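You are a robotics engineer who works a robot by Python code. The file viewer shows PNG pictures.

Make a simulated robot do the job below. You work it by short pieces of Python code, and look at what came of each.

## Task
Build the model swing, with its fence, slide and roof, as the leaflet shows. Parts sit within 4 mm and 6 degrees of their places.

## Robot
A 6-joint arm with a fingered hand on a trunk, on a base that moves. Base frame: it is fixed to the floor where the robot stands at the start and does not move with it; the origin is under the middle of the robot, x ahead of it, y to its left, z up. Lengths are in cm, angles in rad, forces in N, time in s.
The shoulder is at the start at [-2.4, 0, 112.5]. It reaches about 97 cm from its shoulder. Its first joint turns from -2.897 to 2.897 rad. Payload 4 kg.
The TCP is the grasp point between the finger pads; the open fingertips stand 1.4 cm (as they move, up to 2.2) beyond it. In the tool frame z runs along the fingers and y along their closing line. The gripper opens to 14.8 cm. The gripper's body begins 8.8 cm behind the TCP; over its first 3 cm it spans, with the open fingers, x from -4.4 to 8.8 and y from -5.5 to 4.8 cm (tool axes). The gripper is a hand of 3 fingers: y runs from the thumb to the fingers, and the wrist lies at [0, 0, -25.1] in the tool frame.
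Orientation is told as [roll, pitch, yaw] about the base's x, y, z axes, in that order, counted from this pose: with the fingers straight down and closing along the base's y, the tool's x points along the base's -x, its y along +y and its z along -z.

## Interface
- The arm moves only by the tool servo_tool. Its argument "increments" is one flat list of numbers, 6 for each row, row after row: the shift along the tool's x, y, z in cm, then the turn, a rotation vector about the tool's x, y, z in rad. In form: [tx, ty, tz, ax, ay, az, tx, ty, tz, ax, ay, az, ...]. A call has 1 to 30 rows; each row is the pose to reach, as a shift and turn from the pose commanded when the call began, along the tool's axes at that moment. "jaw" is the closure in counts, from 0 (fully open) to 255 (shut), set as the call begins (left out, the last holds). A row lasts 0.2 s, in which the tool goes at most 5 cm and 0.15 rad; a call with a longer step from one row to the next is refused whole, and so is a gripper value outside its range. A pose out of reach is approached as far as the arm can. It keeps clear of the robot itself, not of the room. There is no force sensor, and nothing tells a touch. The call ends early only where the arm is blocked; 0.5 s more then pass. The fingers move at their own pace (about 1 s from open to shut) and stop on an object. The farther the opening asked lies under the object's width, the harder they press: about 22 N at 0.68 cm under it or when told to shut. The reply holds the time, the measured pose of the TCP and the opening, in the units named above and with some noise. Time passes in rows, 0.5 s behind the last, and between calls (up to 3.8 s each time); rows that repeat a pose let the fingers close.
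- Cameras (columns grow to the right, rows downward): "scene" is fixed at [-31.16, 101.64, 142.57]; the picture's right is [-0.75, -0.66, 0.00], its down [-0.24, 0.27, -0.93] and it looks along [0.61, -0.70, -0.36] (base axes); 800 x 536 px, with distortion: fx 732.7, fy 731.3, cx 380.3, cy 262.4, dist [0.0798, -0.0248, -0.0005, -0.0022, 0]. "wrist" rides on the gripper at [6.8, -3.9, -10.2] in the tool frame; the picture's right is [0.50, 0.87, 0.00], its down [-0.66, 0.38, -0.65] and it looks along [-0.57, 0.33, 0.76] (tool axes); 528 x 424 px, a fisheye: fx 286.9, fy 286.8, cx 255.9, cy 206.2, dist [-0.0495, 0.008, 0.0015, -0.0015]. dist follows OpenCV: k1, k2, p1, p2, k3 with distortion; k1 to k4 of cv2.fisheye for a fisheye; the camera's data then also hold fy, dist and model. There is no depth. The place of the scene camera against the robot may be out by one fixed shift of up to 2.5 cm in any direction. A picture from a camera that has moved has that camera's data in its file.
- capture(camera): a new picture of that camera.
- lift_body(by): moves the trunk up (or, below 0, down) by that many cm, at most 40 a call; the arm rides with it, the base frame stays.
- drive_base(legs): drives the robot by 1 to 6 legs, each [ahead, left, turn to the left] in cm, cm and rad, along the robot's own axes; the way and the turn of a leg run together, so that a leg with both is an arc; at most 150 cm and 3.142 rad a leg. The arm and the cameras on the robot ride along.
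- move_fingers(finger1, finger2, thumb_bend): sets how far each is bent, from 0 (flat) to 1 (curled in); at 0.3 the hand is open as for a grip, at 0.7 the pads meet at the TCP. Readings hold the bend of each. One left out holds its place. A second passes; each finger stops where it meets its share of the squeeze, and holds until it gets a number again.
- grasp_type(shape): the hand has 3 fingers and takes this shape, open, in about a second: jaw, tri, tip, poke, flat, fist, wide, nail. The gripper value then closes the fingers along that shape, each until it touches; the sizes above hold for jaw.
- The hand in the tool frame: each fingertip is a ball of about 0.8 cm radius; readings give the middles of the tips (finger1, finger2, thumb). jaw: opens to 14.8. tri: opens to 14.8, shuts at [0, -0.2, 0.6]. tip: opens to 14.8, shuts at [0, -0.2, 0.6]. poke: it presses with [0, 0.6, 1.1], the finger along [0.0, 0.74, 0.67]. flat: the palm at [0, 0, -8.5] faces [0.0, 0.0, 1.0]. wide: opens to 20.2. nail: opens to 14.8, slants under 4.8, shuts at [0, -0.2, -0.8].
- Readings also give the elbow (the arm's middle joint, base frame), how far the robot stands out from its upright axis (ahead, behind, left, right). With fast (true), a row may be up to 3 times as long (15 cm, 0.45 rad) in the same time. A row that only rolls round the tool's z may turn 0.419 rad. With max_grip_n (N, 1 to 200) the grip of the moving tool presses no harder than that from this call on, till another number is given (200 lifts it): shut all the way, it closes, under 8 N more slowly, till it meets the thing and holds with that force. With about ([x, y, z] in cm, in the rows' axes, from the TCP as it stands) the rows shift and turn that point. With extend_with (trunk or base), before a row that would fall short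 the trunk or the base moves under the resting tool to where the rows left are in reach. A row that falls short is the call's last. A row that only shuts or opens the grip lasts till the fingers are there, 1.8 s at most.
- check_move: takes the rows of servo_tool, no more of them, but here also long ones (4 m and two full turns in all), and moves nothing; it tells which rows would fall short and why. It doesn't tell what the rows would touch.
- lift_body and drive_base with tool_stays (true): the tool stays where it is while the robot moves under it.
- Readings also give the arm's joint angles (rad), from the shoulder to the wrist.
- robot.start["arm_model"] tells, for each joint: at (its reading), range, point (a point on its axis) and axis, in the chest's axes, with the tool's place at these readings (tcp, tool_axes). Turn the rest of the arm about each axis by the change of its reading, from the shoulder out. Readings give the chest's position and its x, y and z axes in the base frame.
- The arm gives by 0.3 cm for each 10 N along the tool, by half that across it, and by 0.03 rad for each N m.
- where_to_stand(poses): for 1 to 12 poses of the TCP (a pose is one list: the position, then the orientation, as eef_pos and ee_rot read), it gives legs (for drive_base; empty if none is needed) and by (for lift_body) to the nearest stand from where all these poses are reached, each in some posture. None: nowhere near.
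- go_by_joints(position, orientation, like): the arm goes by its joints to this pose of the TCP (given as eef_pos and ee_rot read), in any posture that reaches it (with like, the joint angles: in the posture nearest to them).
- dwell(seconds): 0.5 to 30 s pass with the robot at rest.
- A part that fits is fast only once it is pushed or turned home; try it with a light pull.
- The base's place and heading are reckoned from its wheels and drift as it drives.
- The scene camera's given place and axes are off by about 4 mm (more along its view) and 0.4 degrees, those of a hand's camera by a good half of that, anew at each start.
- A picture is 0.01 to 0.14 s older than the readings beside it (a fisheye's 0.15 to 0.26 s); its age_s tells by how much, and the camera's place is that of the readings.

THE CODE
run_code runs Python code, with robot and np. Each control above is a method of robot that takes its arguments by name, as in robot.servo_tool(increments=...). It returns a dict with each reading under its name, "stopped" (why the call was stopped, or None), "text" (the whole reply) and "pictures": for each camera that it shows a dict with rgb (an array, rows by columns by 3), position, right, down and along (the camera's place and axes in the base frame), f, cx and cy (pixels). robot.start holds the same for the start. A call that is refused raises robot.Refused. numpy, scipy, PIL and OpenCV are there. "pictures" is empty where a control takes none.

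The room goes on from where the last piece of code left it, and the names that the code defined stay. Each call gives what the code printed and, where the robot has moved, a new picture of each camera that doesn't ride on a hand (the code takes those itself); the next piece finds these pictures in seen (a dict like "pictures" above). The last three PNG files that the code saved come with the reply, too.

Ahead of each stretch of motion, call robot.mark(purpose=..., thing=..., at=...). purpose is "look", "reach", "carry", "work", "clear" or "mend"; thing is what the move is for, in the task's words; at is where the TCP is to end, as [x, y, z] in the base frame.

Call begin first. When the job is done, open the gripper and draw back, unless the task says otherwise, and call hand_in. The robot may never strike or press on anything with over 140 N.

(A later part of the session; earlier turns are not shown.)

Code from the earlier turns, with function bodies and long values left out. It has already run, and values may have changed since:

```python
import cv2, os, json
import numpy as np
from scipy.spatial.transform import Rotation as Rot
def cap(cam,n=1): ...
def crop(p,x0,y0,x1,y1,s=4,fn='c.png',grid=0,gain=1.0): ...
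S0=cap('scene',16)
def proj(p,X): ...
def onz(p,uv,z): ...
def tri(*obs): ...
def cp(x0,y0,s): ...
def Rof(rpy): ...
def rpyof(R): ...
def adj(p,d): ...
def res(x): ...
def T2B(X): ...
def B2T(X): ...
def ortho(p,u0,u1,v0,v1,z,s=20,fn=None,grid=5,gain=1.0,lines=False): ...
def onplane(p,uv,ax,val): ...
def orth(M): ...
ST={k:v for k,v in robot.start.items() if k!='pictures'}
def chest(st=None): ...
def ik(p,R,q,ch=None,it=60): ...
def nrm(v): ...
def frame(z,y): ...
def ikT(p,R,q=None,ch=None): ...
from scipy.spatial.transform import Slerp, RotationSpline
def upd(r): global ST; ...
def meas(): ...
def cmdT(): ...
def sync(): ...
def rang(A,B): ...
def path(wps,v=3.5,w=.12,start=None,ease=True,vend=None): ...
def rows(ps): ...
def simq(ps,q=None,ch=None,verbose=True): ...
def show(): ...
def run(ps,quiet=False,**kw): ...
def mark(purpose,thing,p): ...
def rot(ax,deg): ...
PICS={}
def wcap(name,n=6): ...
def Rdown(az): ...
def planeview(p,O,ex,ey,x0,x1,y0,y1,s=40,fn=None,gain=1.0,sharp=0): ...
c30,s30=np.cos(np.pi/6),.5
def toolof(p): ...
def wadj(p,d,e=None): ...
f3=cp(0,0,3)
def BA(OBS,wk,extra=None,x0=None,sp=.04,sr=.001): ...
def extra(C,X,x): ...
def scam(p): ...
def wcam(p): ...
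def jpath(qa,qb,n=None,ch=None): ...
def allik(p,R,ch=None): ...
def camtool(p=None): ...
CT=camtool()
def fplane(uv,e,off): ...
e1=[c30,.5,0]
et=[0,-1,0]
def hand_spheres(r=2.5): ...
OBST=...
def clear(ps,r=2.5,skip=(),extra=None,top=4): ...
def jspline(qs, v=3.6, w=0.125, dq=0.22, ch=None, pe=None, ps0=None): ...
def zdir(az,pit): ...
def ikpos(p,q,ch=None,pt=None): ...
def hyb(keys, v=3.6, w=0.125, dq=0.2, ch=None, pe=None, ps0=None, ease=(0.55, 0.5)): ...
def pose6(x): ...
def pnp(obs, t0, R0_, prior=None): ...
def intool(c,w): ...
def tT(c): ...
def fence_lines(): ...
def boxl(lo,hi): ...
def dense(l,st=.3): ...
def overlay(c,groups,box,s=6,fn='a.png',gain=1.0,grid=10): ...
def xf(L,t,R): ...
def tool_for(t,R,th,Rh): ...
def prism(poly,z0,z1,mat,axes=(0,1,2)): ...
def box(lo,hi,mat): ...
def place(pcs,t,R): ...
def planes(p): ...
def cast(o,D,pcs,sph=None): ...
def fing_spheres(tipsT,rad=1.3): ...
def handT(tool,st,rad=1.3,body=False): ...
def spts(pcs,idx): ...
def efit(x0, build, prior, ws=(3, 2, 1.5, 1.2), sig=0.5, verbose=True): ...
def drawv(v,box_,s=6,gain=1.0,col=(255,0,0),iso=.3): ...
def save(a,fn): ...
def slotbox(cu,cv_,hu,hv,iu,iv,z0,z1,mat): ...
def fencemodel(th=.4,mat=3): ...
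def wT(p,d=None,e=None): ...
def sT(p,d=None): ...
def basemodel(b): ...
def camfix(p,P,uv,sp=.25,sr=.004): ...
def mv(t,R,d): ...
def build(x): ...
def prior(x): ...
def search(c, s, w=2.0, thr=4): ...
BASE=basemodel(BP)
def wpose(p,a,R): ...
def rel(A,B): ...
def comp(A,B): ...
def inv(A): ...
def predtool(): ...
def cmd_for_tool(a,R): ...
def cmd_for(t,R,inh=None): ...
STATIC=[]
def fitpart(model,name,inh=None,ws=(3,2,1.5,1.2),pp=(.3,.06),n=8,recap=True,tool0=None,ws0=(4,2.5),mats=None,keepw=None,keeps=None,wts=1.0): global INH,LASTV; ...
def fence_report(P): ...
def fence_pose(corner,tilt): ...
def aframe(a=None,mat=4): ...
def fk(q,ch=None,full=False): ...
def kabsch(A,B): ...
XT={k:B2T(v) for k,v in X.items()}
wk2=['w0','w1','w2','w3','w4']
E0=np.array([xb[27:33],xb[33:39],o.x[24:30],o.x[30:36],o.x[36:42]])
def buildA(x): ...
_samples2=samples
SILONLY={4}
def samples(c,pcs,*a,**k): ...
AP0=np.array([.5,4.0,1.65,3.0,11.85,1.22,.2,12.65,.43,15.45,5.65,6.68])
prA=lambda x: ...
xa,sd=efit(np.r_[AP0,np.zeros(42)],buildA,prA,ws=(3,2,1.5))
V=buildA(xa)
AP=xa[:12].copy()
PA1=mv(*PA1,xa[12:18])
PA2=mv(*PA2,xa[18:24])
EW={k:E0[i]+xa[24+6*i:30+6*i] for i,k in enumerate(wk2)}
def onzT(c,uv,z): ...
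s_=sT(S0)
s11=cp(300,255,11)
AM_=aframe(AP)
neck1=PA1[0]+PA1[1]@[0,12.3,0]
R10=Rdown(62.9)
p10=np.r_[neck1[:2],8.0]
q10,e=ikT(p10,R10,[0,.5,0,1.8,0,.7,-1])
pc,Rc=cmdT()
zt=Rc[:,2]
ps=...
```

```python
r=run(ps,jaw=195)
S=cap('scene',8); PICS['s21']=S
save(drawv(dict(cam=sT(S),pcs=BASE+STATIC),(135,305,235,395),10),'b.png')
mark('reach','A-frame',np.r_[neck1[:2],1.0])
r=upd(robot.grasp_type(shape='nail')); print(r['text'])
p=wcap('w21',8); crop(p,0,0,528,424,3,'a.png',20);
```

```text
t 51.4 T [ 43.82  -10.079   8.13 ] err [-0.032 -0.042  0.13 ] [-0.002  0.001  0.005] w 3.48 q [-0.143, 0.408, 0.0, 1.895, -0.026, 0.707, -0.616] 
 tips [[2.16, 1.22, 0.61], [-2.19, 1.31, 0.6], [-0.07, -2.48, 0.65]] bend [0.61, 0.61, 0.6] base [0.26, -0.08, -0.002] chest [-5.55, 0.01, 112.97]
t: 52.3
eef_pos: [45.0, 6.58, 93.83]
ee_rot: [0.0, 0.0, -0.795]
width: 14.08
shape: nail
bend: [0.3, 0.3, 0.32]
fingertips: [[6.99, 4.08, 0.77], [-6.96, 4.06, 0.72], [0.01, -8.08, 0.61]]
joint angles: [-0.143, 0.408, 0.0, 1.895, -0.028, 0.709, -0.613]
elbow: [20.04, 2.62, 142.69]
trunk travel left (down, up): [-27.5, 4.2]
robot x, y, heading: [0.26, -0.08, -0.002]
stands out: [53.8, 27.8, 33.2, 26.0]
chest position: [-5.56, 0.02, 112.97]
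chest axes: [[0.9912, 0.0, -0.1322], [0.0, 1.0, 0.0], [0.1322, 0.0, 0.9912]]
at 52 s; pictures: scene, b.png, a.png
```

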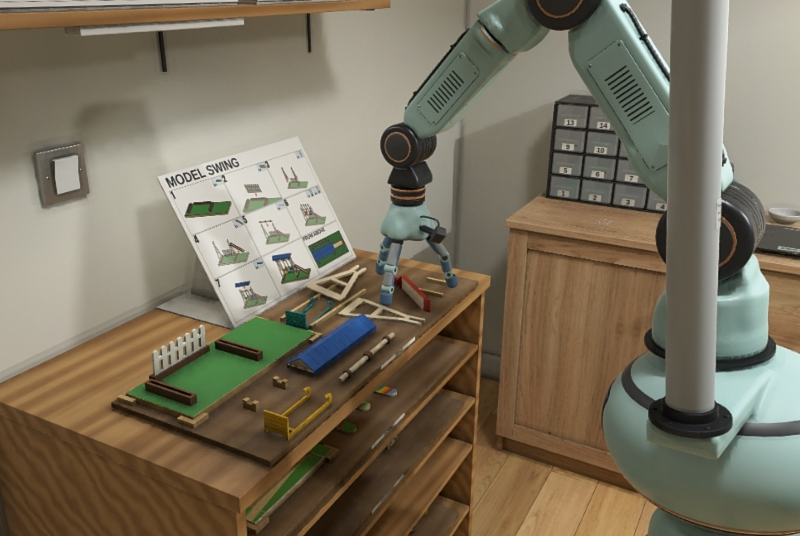

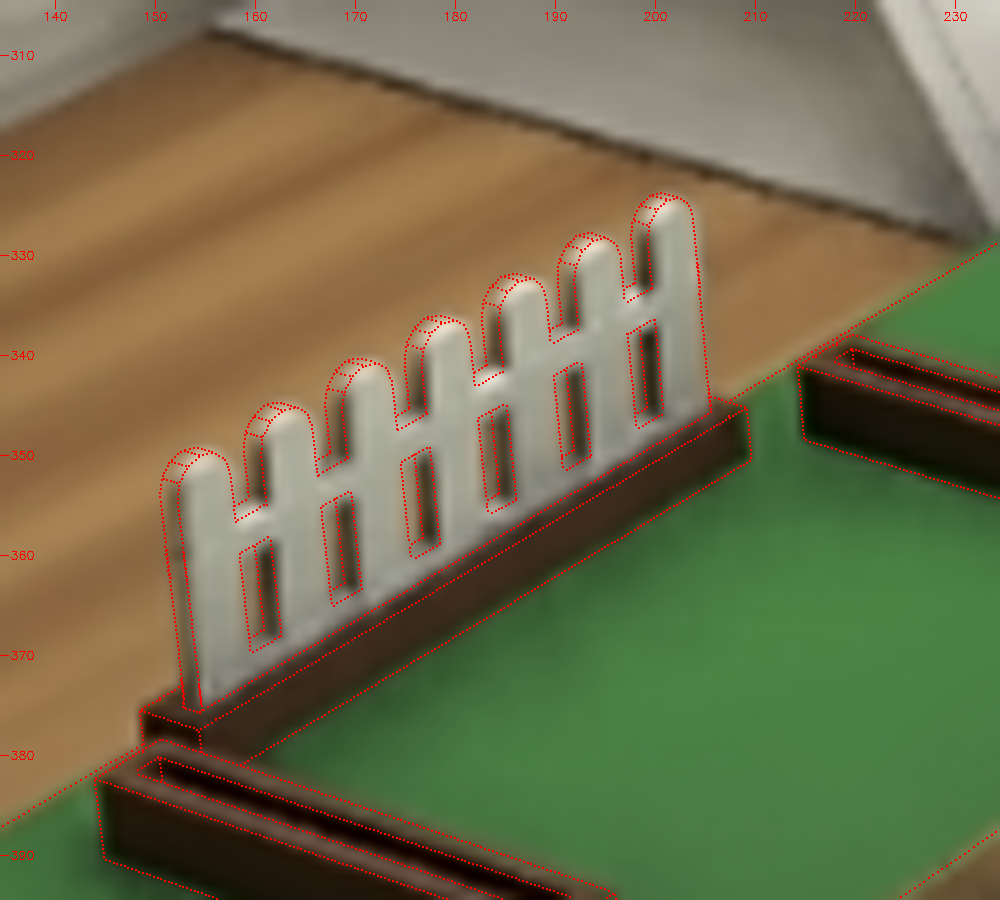

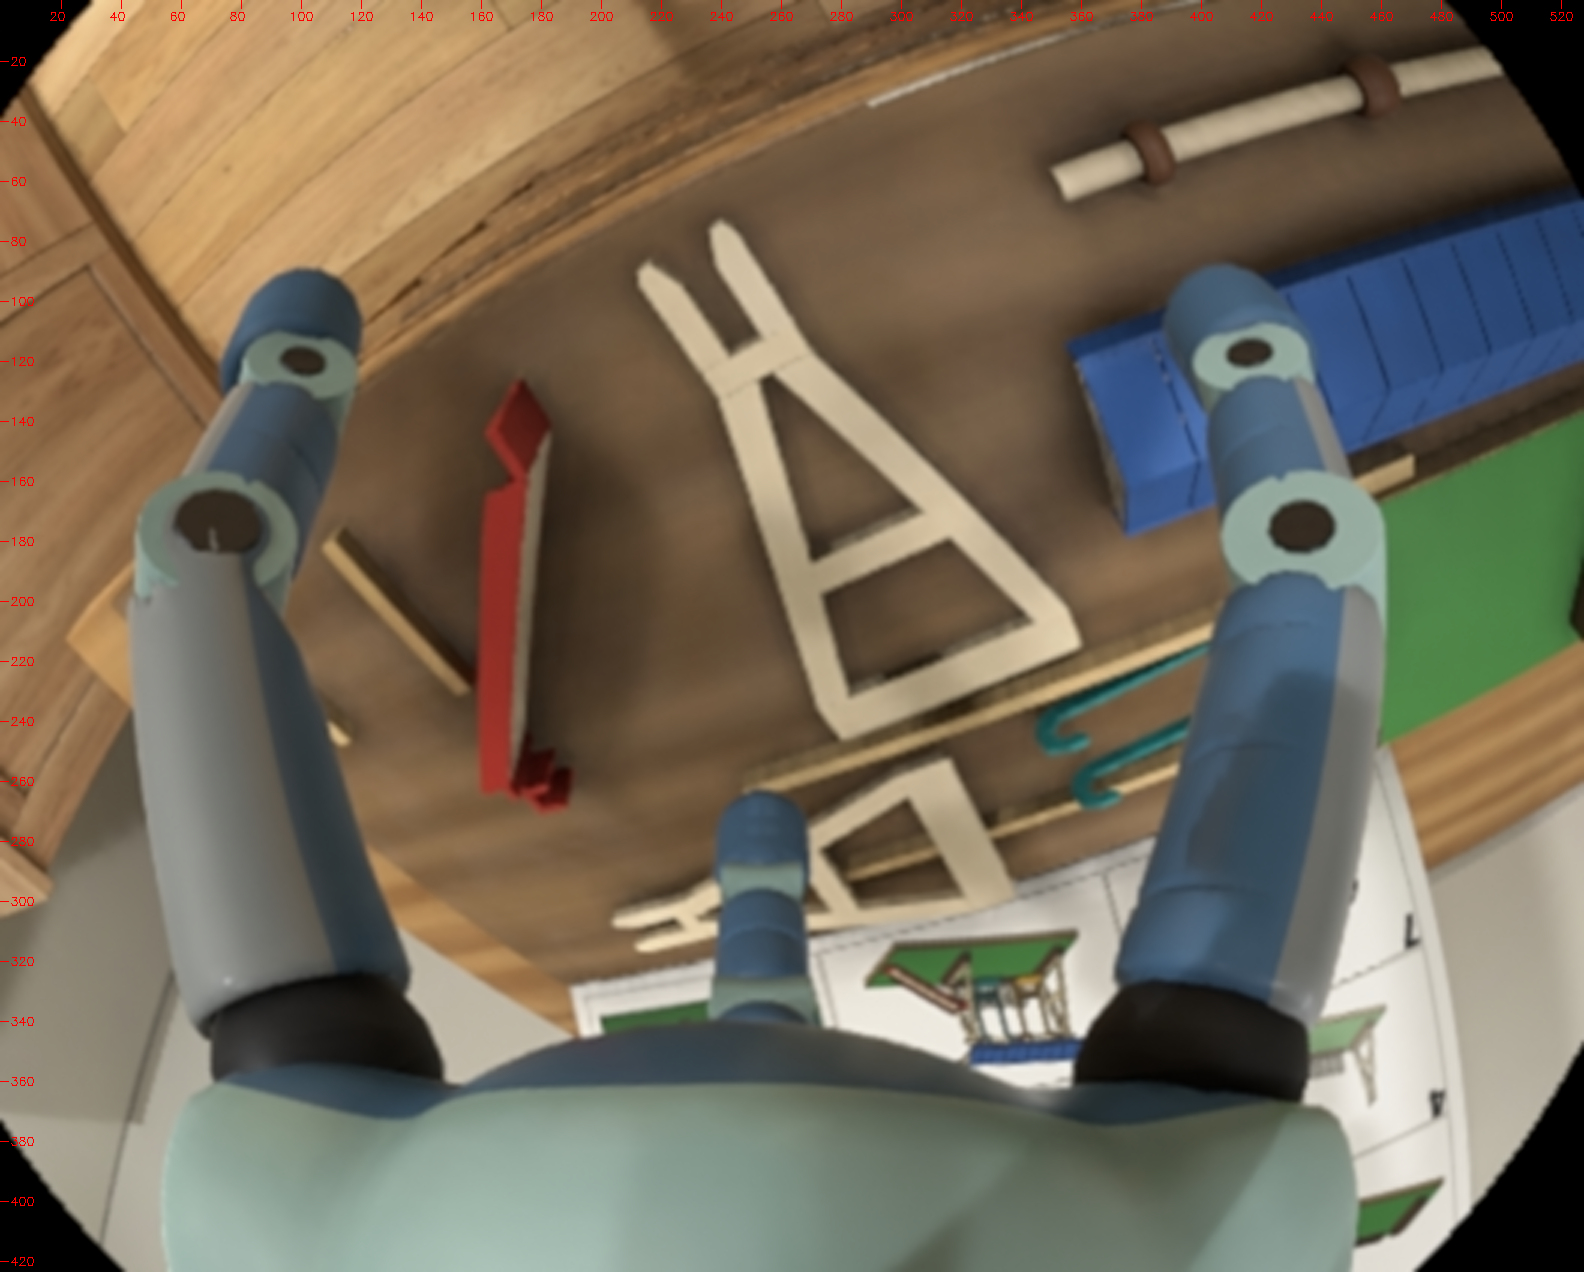

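```python
def grip_on_frame(PA,yc=12.3,off=.95,turn=6.0):
    # tool pose over an A-frame: finger1 alone on the frame's +x side
    t,R=PA; e1=R@rot([0,0,1],turn)@[1,0,0]; z=-R[:,2]
    y=nrm(.5*e1+c30*np.cross(z,e1)); Rt=frame(z,y); assert np.allclose(Rt@[c30,.5,0],e1,atol=1e-6)
    return t+R@[0,yc,0]-off*e1,Rt
for turn in (6,-6):
    pgA,RgA=grip_on_frame(PA1,turn=turn); tp=np.array([[c30,.5,0],[-c30,.5,0],[0,-1,0]])*2.6
    print(turn,(tp@RgA.T+pgA-PA1[0])@PA1[1])
```

```text
6 [[ 1.641 12.472 -0.   ]
 [-2.002  9.825 -0.   ]
 [-2.473 14.304 -0.   ]]
-6 [[ 1.641 12.128 -0.   ]
 [-2.473 10.296 -0.   ]
 [-2.002 14.775 -0.   ]]
at 52 s; pictures: none, as the robot has not moved
```

```python
pgA,RgA=grip_on_frame(PA1,off=1.0,turn=-6)
ph=np.r_[pgA[:2],3.2]
ps=[(cmdT()[0],cmdT()[1])][:0]+path([(ph,RgA)],v=1.3,w=.06)
r=run(ps,jaw=176)
p=wcap('w22',8); crop(p,0,0,528,424,3,'a.png',20)
S=cap('scene',8); PICS['s22']=S; crop(S,340,240,460,345,11,'b.png',10)
def fitfree(pw,model,P0,T0=None,ws=(4,2.5,1.5),pz=.05,pr=.003,occl=(),fixz=True):
    # pose of the hand against a part whose place is known; returns the hand's pose
    T0=T0 or cmdT(); F=place(model,*P0)
    bld=lambda x:[dict(cam=wpose(pw,*mv(*T0,x)),pcs=F,sph=handT(mv(*T0,x),pw['st'],1.5),iso=1.3,occl=occl)]
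    x,sd=efit(np.zeros(6),bld,lambda x:np.r_[x[:3]/.2,x[3:5]/.004,x[5]/.01],ws=ws)
    global LASTV; LASTV=bld(x); print('hand - cmd',x.round(3),'sd',sd.round(3)); return mv(*T0,x)
T=fitfree(p,AM_,PA1); print(T[0],B2T(toolof(p)[0]))
```

```text
t 54.1 T [ 44.807 -10.147   3.26 ] err [-0.044 -0.056  0.06 ] [-0.004  0.001 -0.001] w 5.51 q [-0.119, 0.506, 0.0, 1.904, -0.024, 0.604, -0.534] 
 tips [[2.76, 1.6, -0.69], [-2.8, 1.55, -0.7], [-0.03, -3.72, -0.2]] bend [0.61, 0.61, 0.46] base [0.26, -0.08, -0.002] chest [-5.56, 0.02, 112.97]
n,rms px [(211, 0.12)]
hand - cmd [-0.079  0.147 -0.22  -0.    -0.001  0.003] sd [0.018 0.028 0.045 0.003 0.004 0.001]
[44.772 -9.944  2.98 ] [ 44.717 -10.085   3.147]
at 54 s; pictures: scene, a.png, b.png
```

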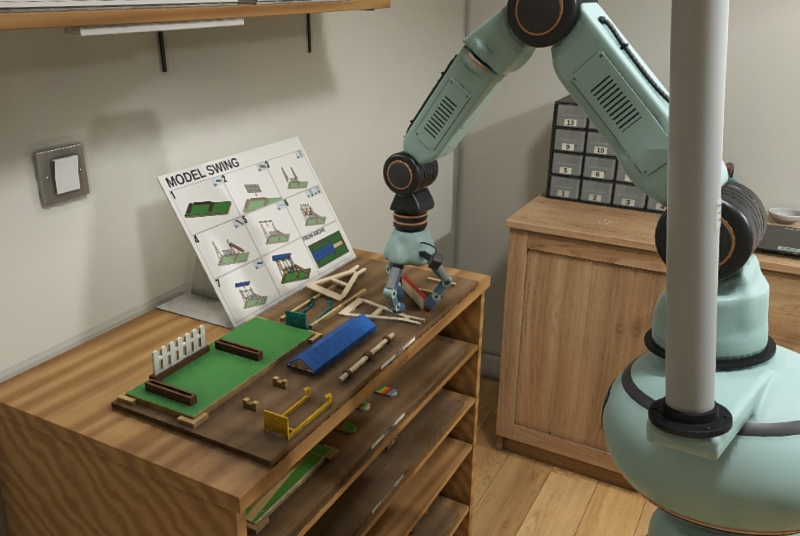

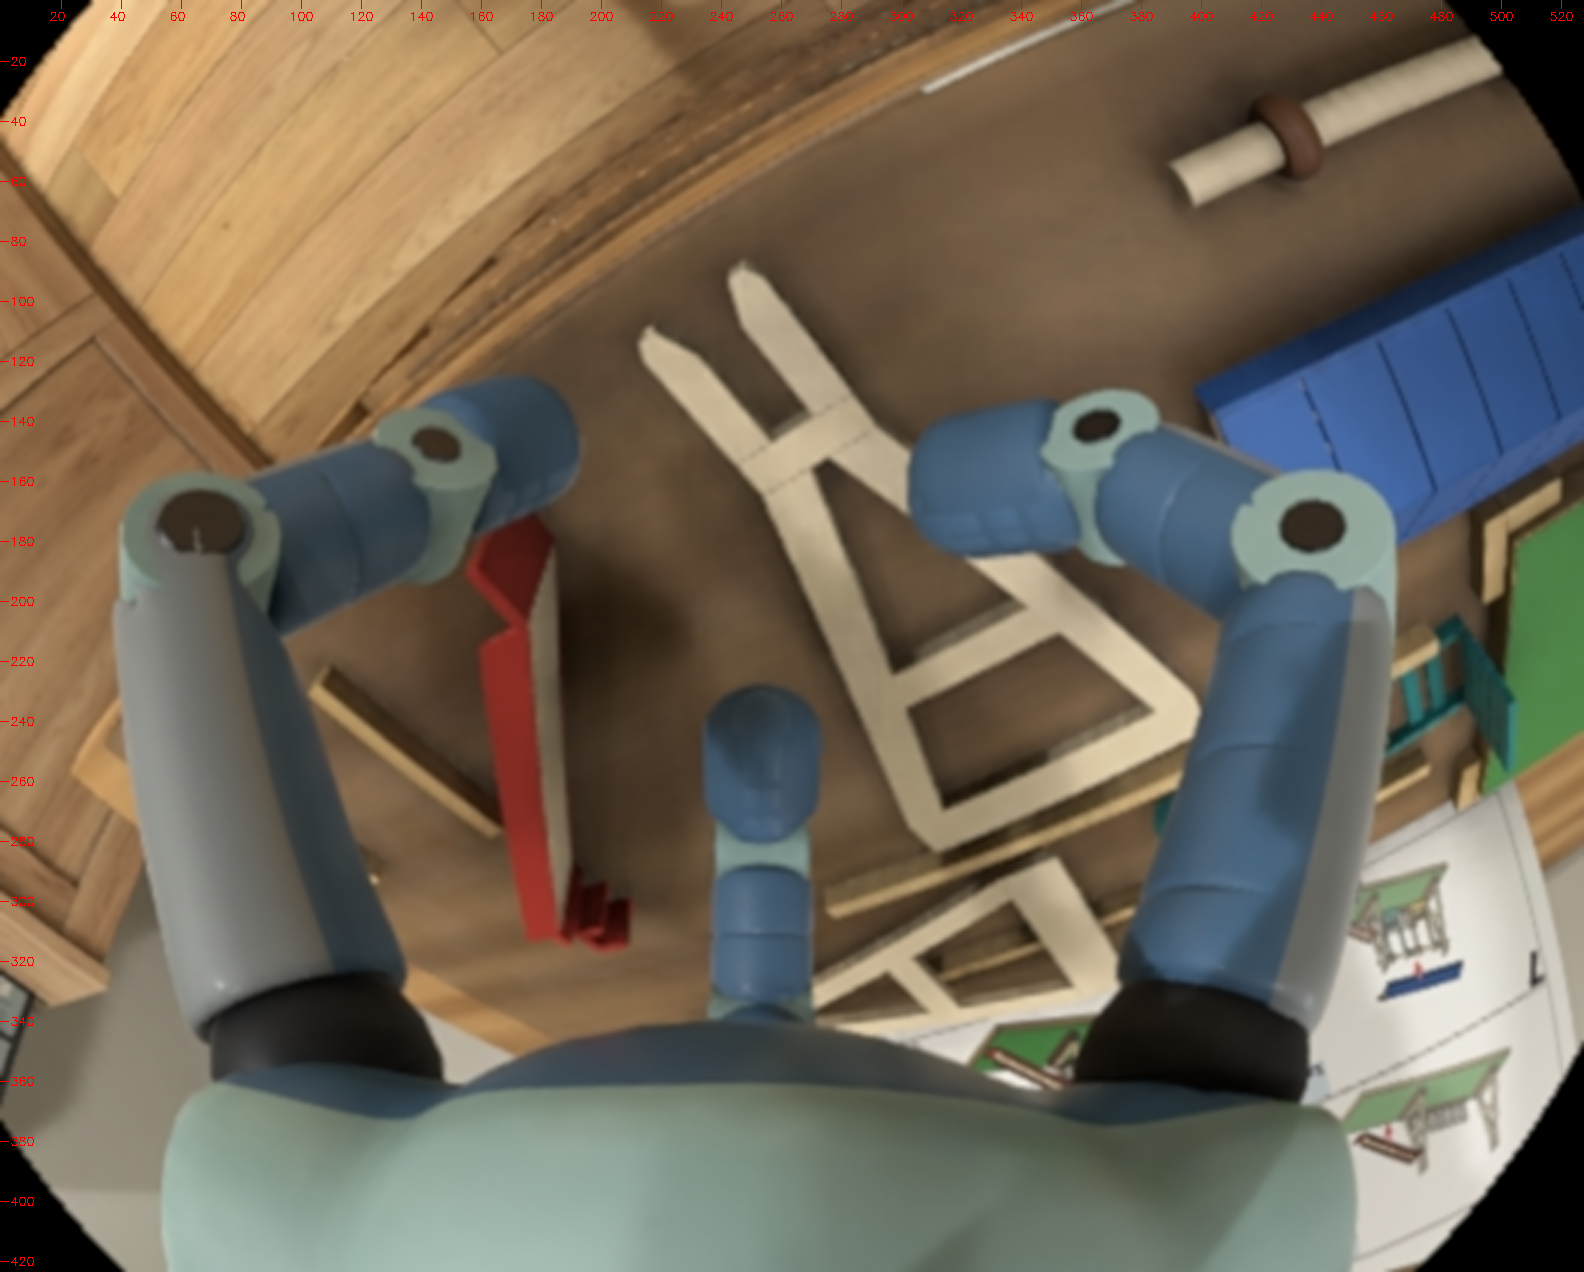

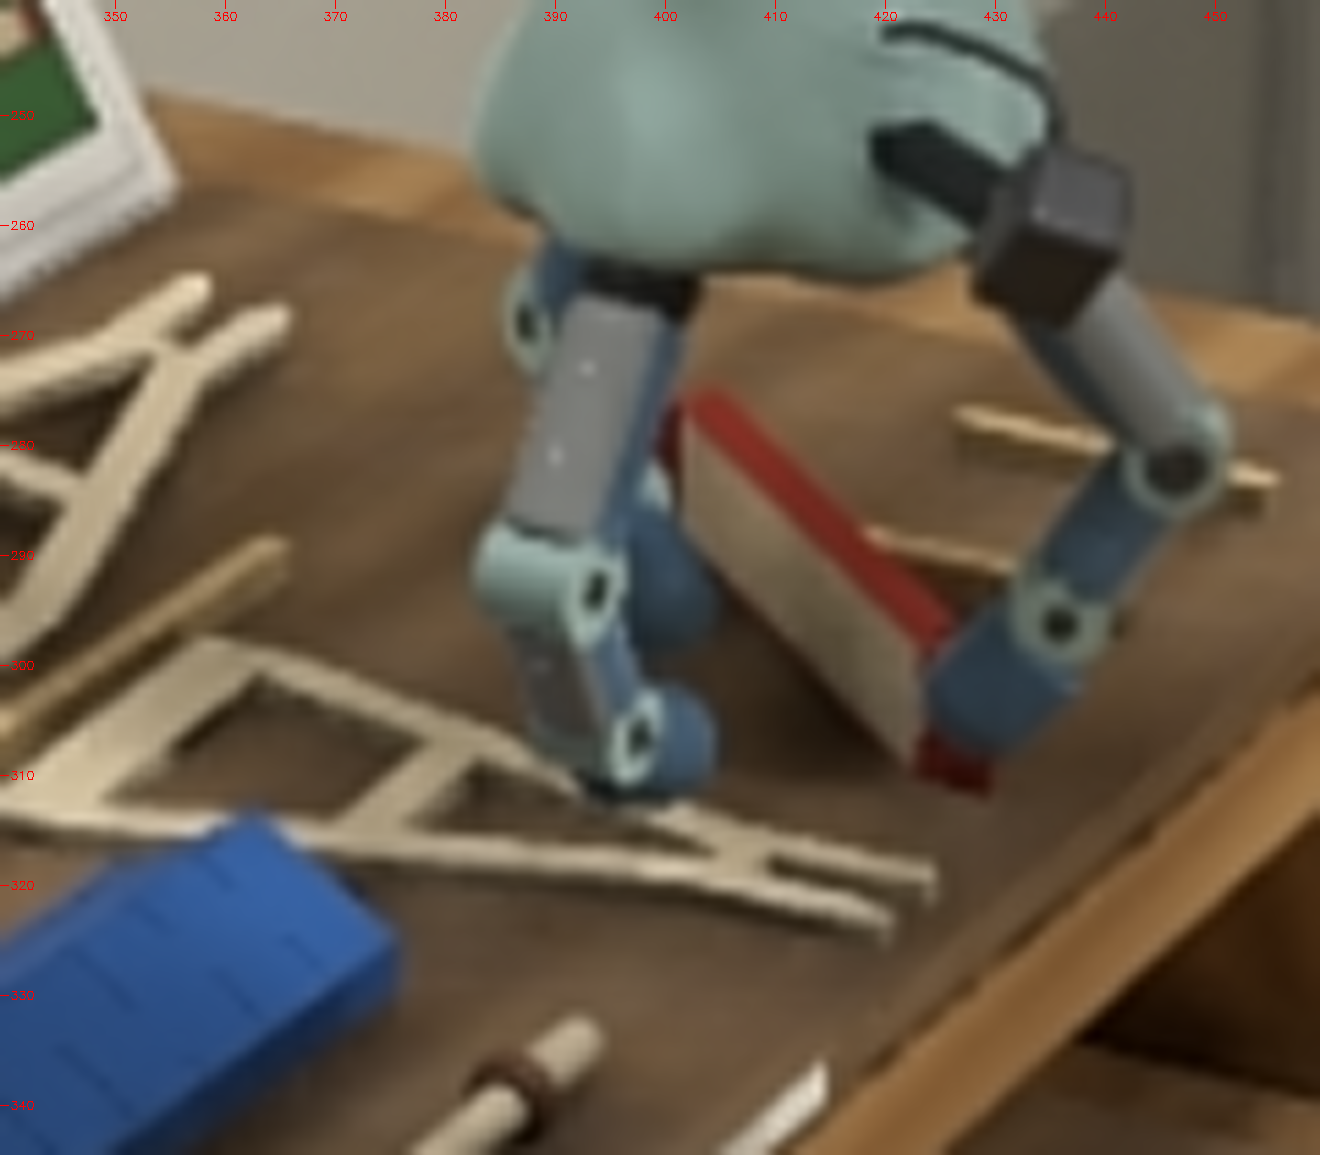

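```python
p=wcap('w22b',8); d=np.abs(p['rgb']-PICS['w22']['rgb']).mean(2); print(d.max(),(d>12).sum())
tp=np.array(ST['fingertips'])
a=crop(p,30,100,480,300,3,None,10)
for q in tp:
    u=(proj(CT,q)-[30,100]+.5)*3; rr=.8/np.linalg.norm(q-CT['position'])*287*3; cv2.circle(a,(int(u[0]),int(u[1])),int(rr),(255,0,0),1)
save(a,'a.png')
for off in (.93,):
    print('nail f1',fplane(f3(1096,425),e1,off),fplane(f3(1312,525),e1,off),'thumb',fplane(f3(435,444),et,off),fplane(f3(202,522),et,off))
print(json.load(open('now.json')).keys() if False else '')
```

```text
7.5 0
nail f1 [ 5.087 -1.634] [ 6.467 -4.608] thumb [ 4.94  -1.963] [ 6.63  -4.643]
at 54 s; pictures: a.png
```

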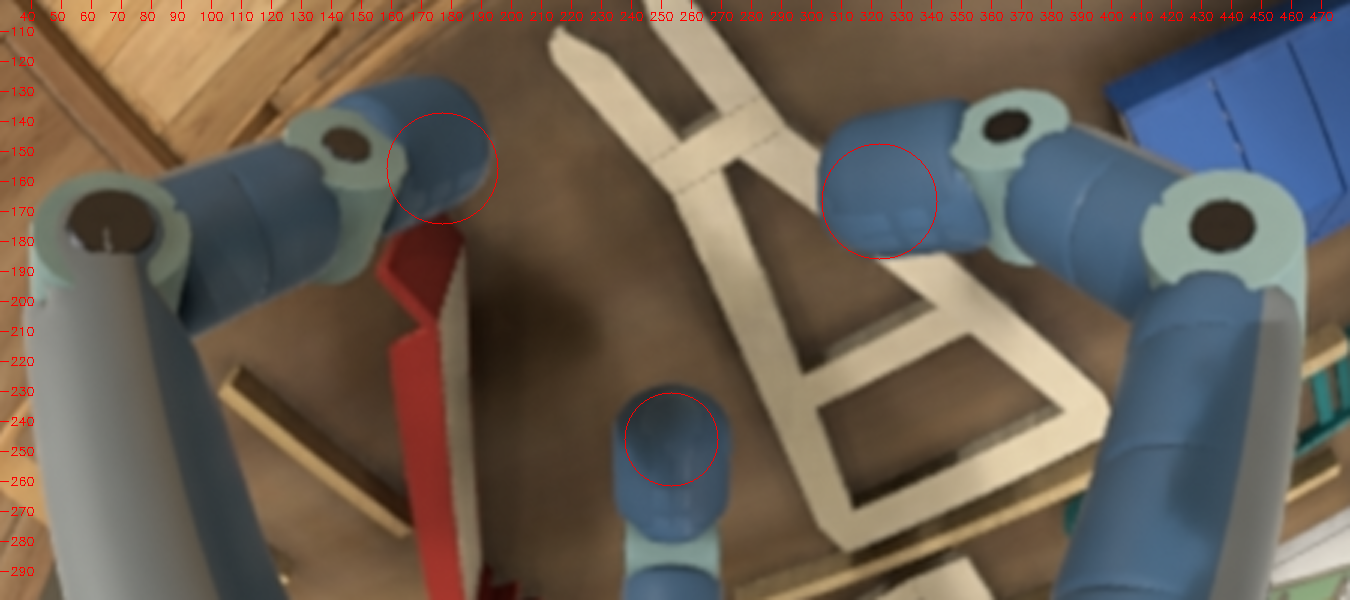

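```python
dT=T[0]-cmdT()[0]
ph=np.r_[pgA[:2],1.8]-dT*[1,1,.6]
r=run(path([(ph,RgA)],v=.6),jaw=184)
p=wcap('w23',8); T=fitfree(p,AM_,PA1,T0=(ph+dT,RgA)); print(T[0],B2T(toolof(p)[0]))
print((np.array(ST['fingertips'])@T[1].T+T[0]-PA1[0])@PA1[1])
crop(p,30,60,480,300,3,'a.png',10);
```

```text
t 55.4 T [ 44.803 -10.564   1.93 ] err [-0.126 -0.326 -0.002] [-0.004  0.001 -0.001] w 3.98 q [-0.115, 0.527, 0.0, 1.915, -0.024, 0.574, -0.534] 
 tips [[2.38, 1.35, -0.74], [-2.49, 1.41, -0.85], [-0.03, -2.81, -0.76]] bend [0.63, 0.63, 0.52] base [0.26, -0.08, -0.002] chest [-5.56, 0.02, 112.97]
n,rms px [(184, 0.14)]
hand - cmd [ 0.004 -0.035  0.078 -0.001 -0.001  0.004] sd [0.017 0.034 0.043 0.003 0.004 0.001]
[ 44.855 -10.126   1.79 ] [ 44.755 -10.408   1.903]
[[ 1.729 12.185  2.297]
 [-2.687 10.132  2.41 ]
 [-2.175 14.99   2.323]]
at 55 s; pictures: scene, a.png
```

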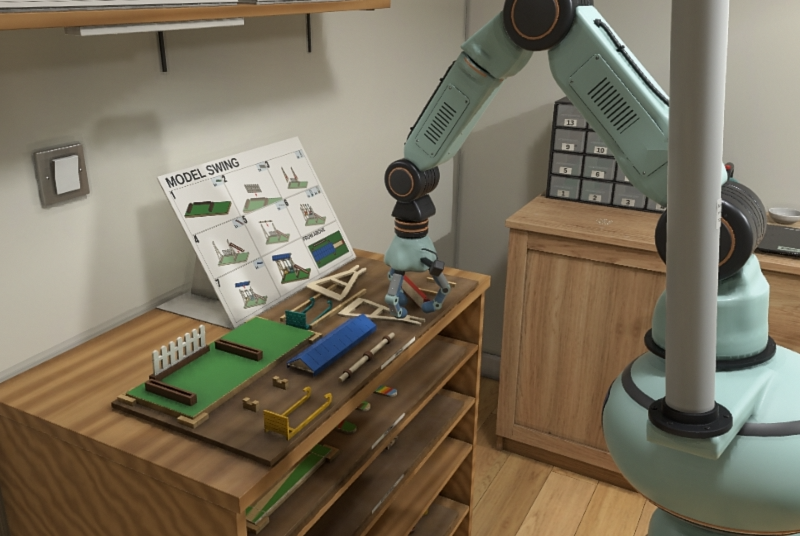

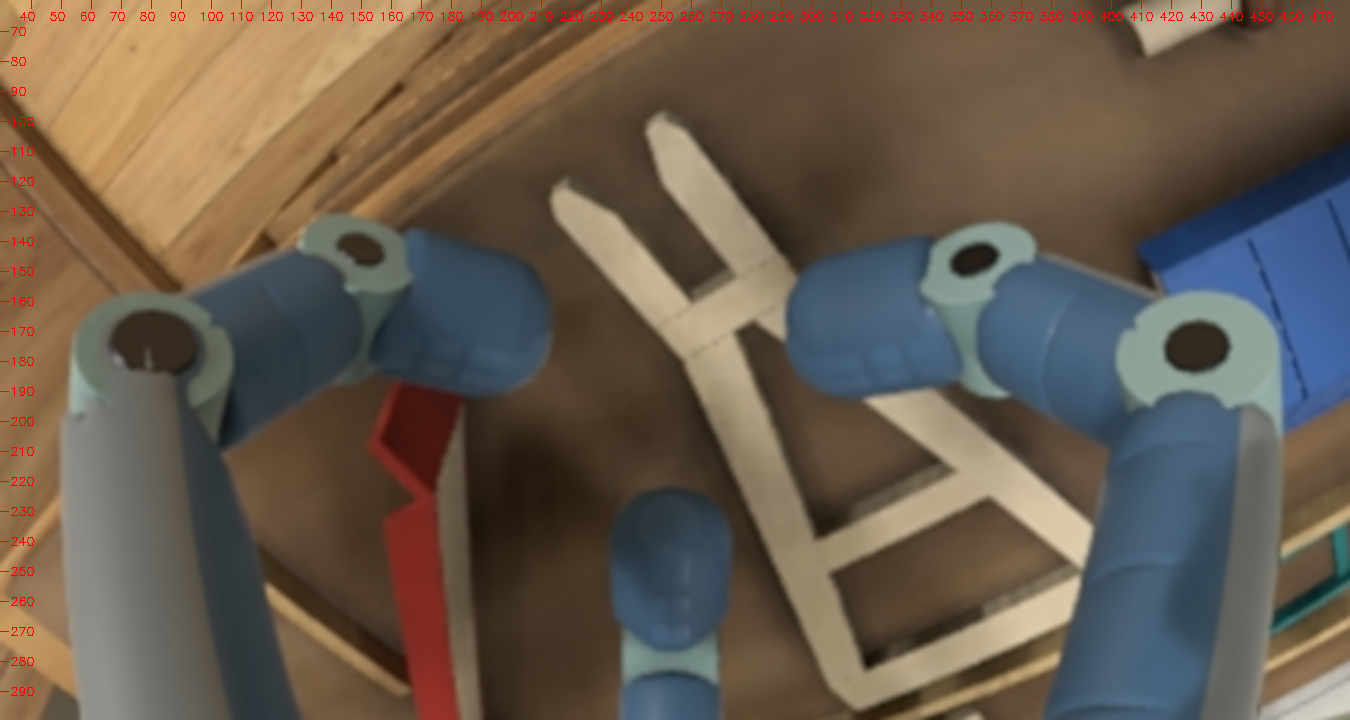

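```python
dT=T[0]-cmdT()[0]
ph=np.r_[pgA[:2],1.35]+[-.05,0.05,0]-dT*[1,1,.6]
r=run([(ph,RgA)]*3,jaw=179)
p=wcap('w24',8); T=fitfree(p,AM_,PA1,T0=(ph+dT,RgA)); print(T[0],B2T(toolof(p)[0]))
print((np.array(ST['fingertips'])@T[1].T+T[0]-PA1[0])@PA1[1])
crop(p,30,60,480,300,3,'a.png',10);
```

```text
t 56.1 T [ 44.73  -10.223   1.39 ] err [-0.146 -0.07  -0.045] [-0.004  0.001 -0.001] w 4.24 q [-0.117, 0.539, 0.0, 1.909, -0.026, 0.565, -0.532] 
 tips [[2.53, 1.47, -0.85], [-2.61, 1.55, -0.8], [-0.05, -2.98, -0.8]] bend [0.62, 0.62, 0.51] base [0.26, -0.08, -0.002] chest [-5.56, 0.02, 112.97]
n,rms px [(174, 0.15)]
hand - cmd [-0.028 -0.019 -0.072 -0.001 -0.001  0.004] sd [0.016 0.03  0.041 0.003 0.004 0.001]
[ 44.773 -10.06    1.222] [ 44.572 -10.177   1.484]
[[ 1.993 12.066  1.839]
 [-2.662  9.884  1.791]
 [-2.186 15.066  1.795]]
at 56 s; pictures: scene, a.png
```

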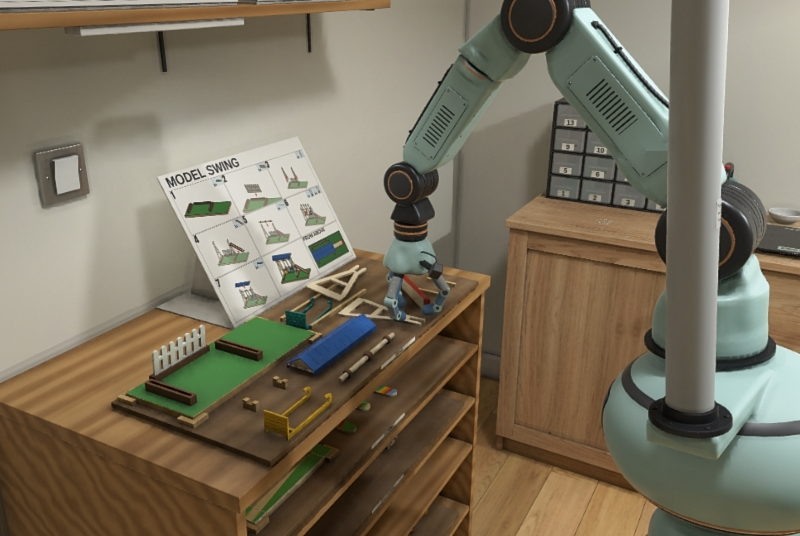

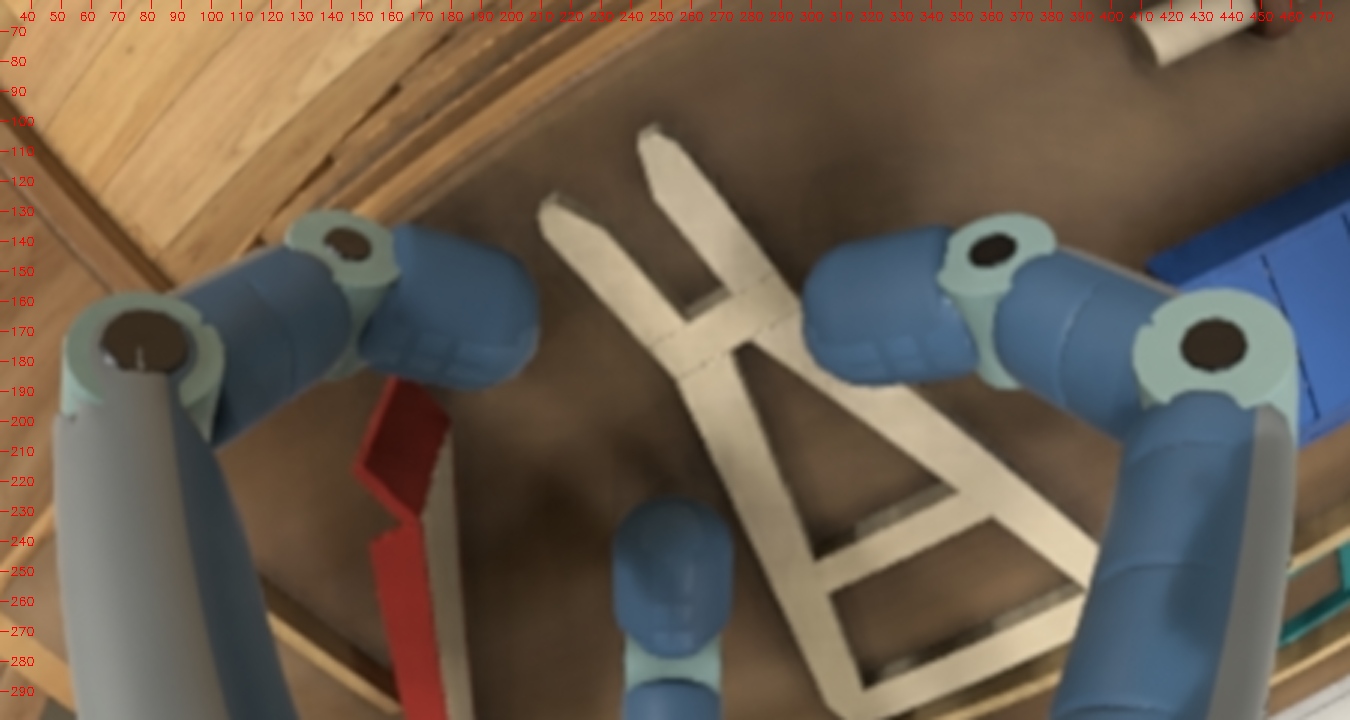

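```python
dT=T[0]-cmdT()[0]
c0=cmdT()[0]; pd=c0+[.05,0,-1.05]
r=run([(c0+[.05,0,-.45],RgA),(c0+[.05,0,-.8],RgA),(pd,RgA)])
p=wcap('w25',8); T=fitfree(p,AM_,PA1,T0=(pd+dT,RgA)); print(T[0],B2T(toolof(p)[0]))
print((np.array(ST['fingertips'])@T[1].T+T[0]-PA1[0])@PA1[1])
crop(p,130,80,400,300,5,'a.png',10);
```

```text
t 57.0 T [ 44.916 -10.21    0.52 ] err [-0.01  -0.057  0.135] [-0.004  0.001 -0.001] w 4.29 q [-0.115, 0.564, 0.0, 1.908, -0.026, 0.545, -0.534] 
 tips [[2.53, 1.47, -0.85], [-2.46, 1.48, -0.84], [-0.05, -2.98, -0.8]] bend [0.62, 0.62, 0.51] base [0.26, -0.08, -0.002] chest [-5.55, 0.02, 112.97]
n,rms px [(155, 0.15)]
hand - cmd [ 0.052  0.069  0.144 -0.001 -0.001  0.004] sd [0.017 0.036 0.044 0.003 0.004 0.001]
[44.875 -9.991  0.316] [ 44.805 -10.09    0.286]
[[ 1.887 12.004  0.933]
 [-2.658  9.945  0.925]
 [-2.293 15.001  0.889]]
at 57 s; pictures: scene, a.png
```

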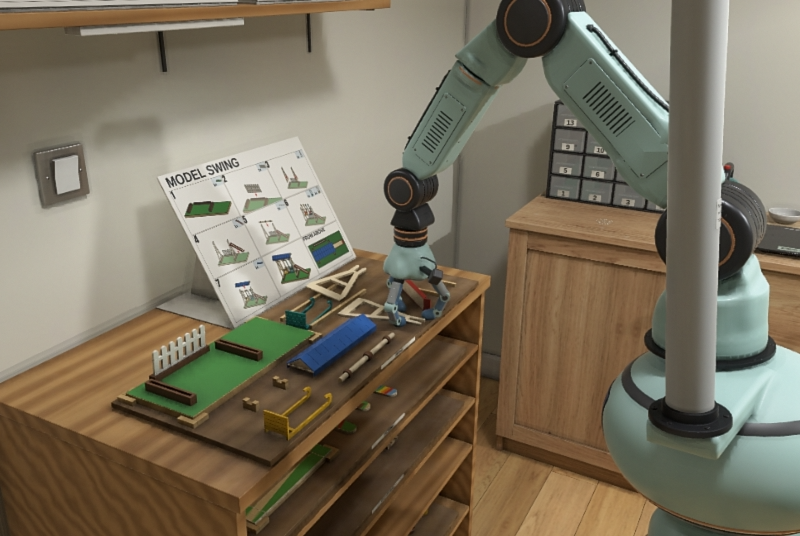

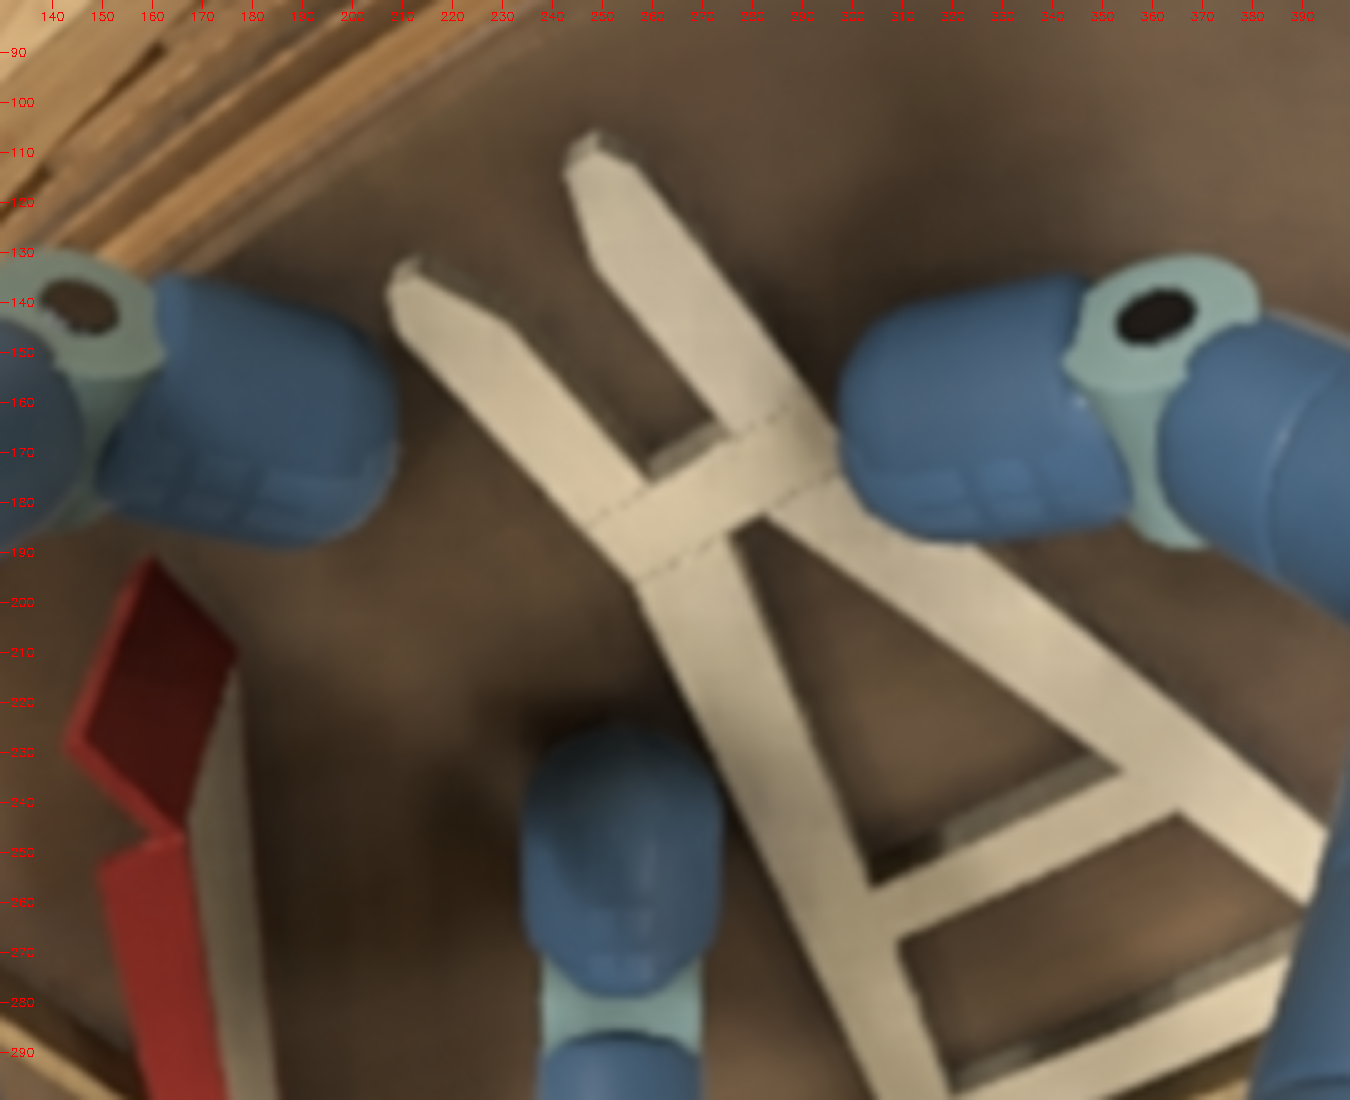

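```python
pd2=pd+[0,0,-.1]
r=run([(pd2,RgA)]*2,quiet=True,jaw=255,max_grip_n=5)
r=run([(pd2,RgA)],jaw=255)
p=wcap('w26',8)
def fitinh(pw,model,I0,ws=(4,2.5,1.5),pp=(.4,.08),S=None,T=None,occl=()):
    # pose of a held part in the tool frame, from the wrist picture (and the scene picture)
    c=wpose(pw,np.zeros(3),np.eye(3)); sph=handT((np.zeros(3),np.eye(3)),pw['st'],1.45)
    def bld(x):
        F=place(model,*mv(*I0,x)); V=[dict(cam=c,pcs=F,sph=sph,iso=1.3)]
        if S is not None: V.append(dict(cam=sT(S),pcs=place(F,*T),sph=handT(T,pw['st'],1.45,True),iso=1.1,ws=.7,wt=.5,occl=occl))
        return V
    x,sd=efit(np.zeros(6),bld,lambda x:np.r_[x[:3]/pp[0],x[3:]/pp[1]],ws=ws)
    global LASTV; LASTV=bld(x); print('shift',x[:3].round(3),'turn',np.degrees(x[3:]).round(2),'sd',sd.round(3)); return mv(*I0,x)
I=fitinh(p,AM_,rel(T,PA1),ws=(6,4,2.5,1.5)); print(I)
print('tips in frame',(np.array(ST['fingertips'])-I[0])@I[1])
save(drawv(LASTV[0],(150,80,420,320),5),'a.png')
```

```text
t 58.8 T [ 44.952 -10.186   0.55 ] err [ 0.026 -0.033  0.265] [-0.002  0.002 -0.001] w 1.81 q [-0.115, 0.562, 0.0, 1.908, -0.024, 0.543, -0.536] 
 tips [[2.65, 1.48, -0.84], [-1.04, 0.36, -0.68], [-0.05, -1.43, -0.71]] bend [0.62, 0.73, 0.62] base [0.26, -0.08, -0.002] chest [-5.57, 0.01, 112.97]
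n,rms px [(148, 0.15)]
shift [-0.126  0.053 -0.149] turn [0.13 0.18 0.93] sd [0.028 0.026 0.039 0.007 0.008 0.001]
(array([-4.248, 11.693, -0.076]), array([[ 0.905,  0.426, -0.004],
       [ 0.426, -0.905,  0.001],
       [-0.003, -0.002, -1.   ]]))
tips in frame [[ 1.898 12.18   0.73 ]
 [-1.918 11.623  0.582]
 [-1.784 13.664  0.607]]
at 59 s; pictures: scene, a.png
```

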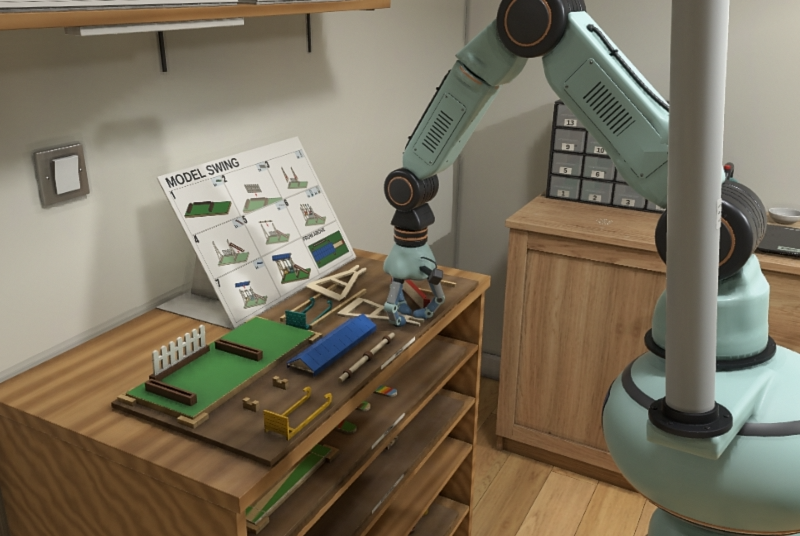

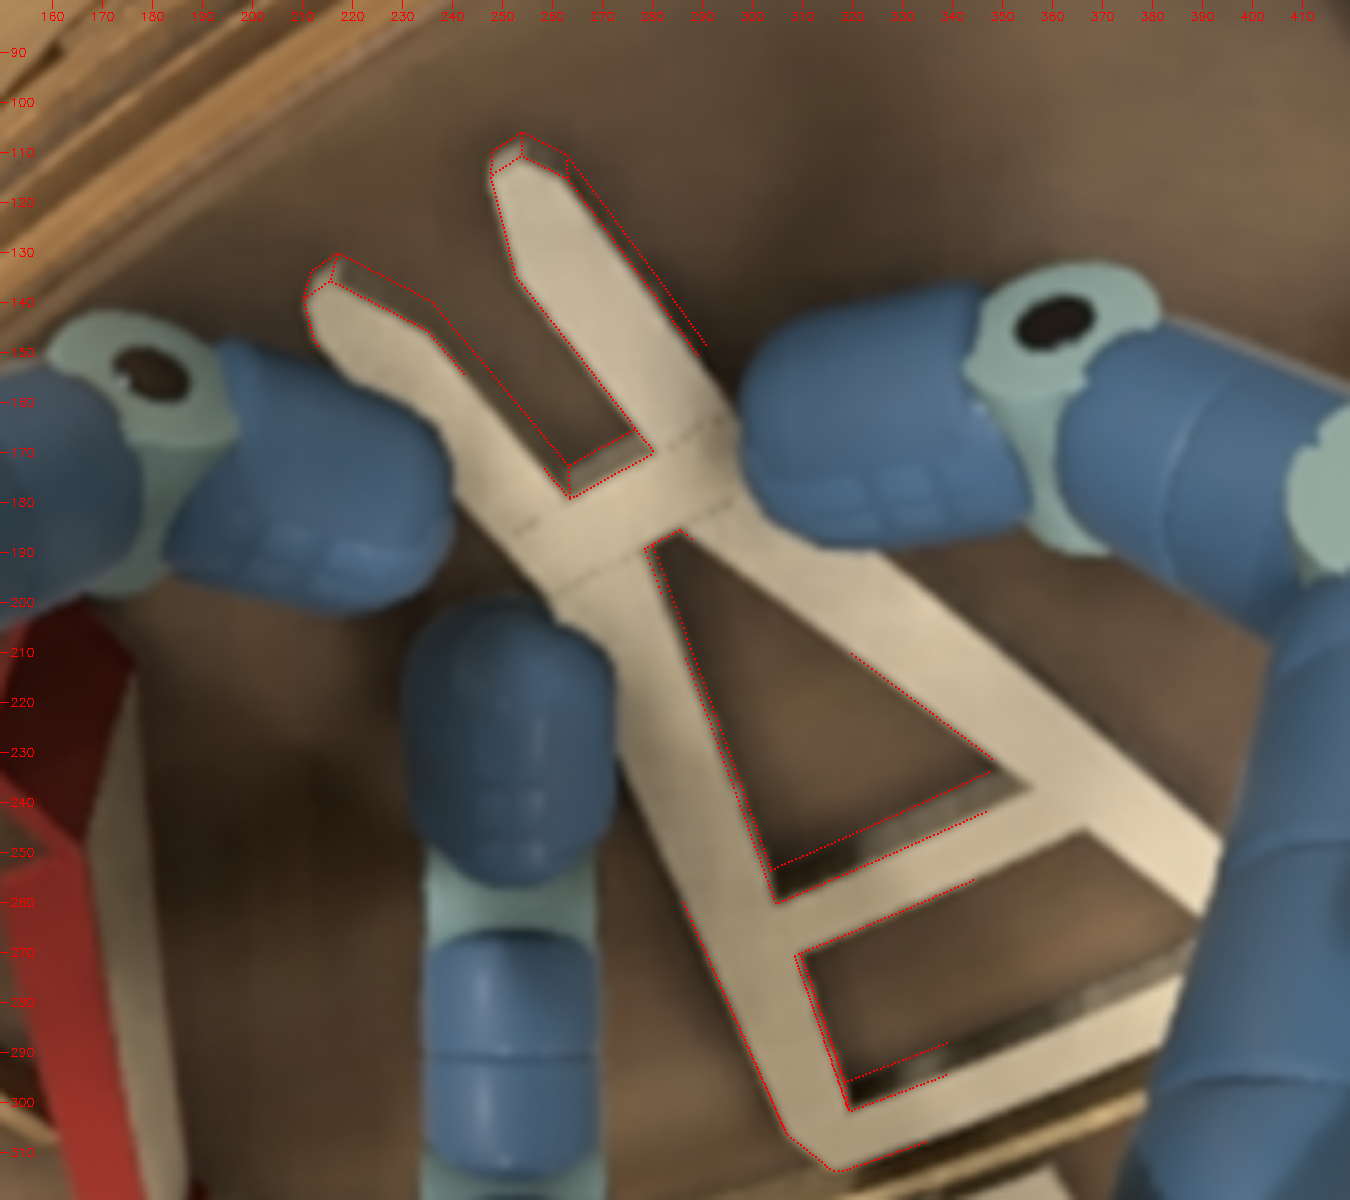

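```python
INH=I
mark('carry','A-frame',[3.0,7.8,13.7])
r=run([(pd2+[0,0,z],RgA) for z in (.5,1.2,2.0,2.8,3.3)],max_grip_n=10)
p=wcap('w27',8); S=cap('scene',8); PICS['s27']=S
Tn=(cmdT()[0]+dT,cmdT()[1]); I=fitinh(p,AM_,INH,ws=(6,4,2.5,1.5)); print(I)
print('tips in frame',(np.array(ST['fingertips'])-I[0])@I[1])
save(drawv(LASTV[0],(150,80,420,340),4),'a.png'); save(drawv(dict(cam=sT(S),pcs=place(AM_,*comp(Tn,I))),(325,260,450,335),10),'b.png')
```

```text
t 60.2 T [ 44.683 -10.305   3.78 ] err [-0.243 -0.152  0.195] [-0.002  0.002 -0.001] w 1.05 q [-0.117, 0.494, 0.0, 1.909, -0.024, 0.611, -0.536] 
 tips [[2.74, 1.44, -0.86], [-0.47, 0.15, -0.75], [0.02, -0.88, -0.87]] bend [0.61, 0.75, 0.64] base [0.26, -0.08, -0.002] chest [-5.56, 0.02, 112.97]
n,rms px [(100, 0.75)]
shift [ 0.176 -0.847  0.723] turn [10.35 -8.02 -0.53] sd [0.116 0.09  0.098 0.015 0.014 0.003]
(array([-4.073, 10.847,  0.648]), array([[ 0.895,  0.425,  0.136],
       [ 0.399, -0.899,  0.179],
       [ 0.199, -0.106, -0.974]]))
tips in frame [[ 2.042 11.511  0.709]
 [-1.325 11.296 -0.067]
 [-1.321 12.443 -0.068]]
at 60 s; pictures: scene, a.png, b.png
```

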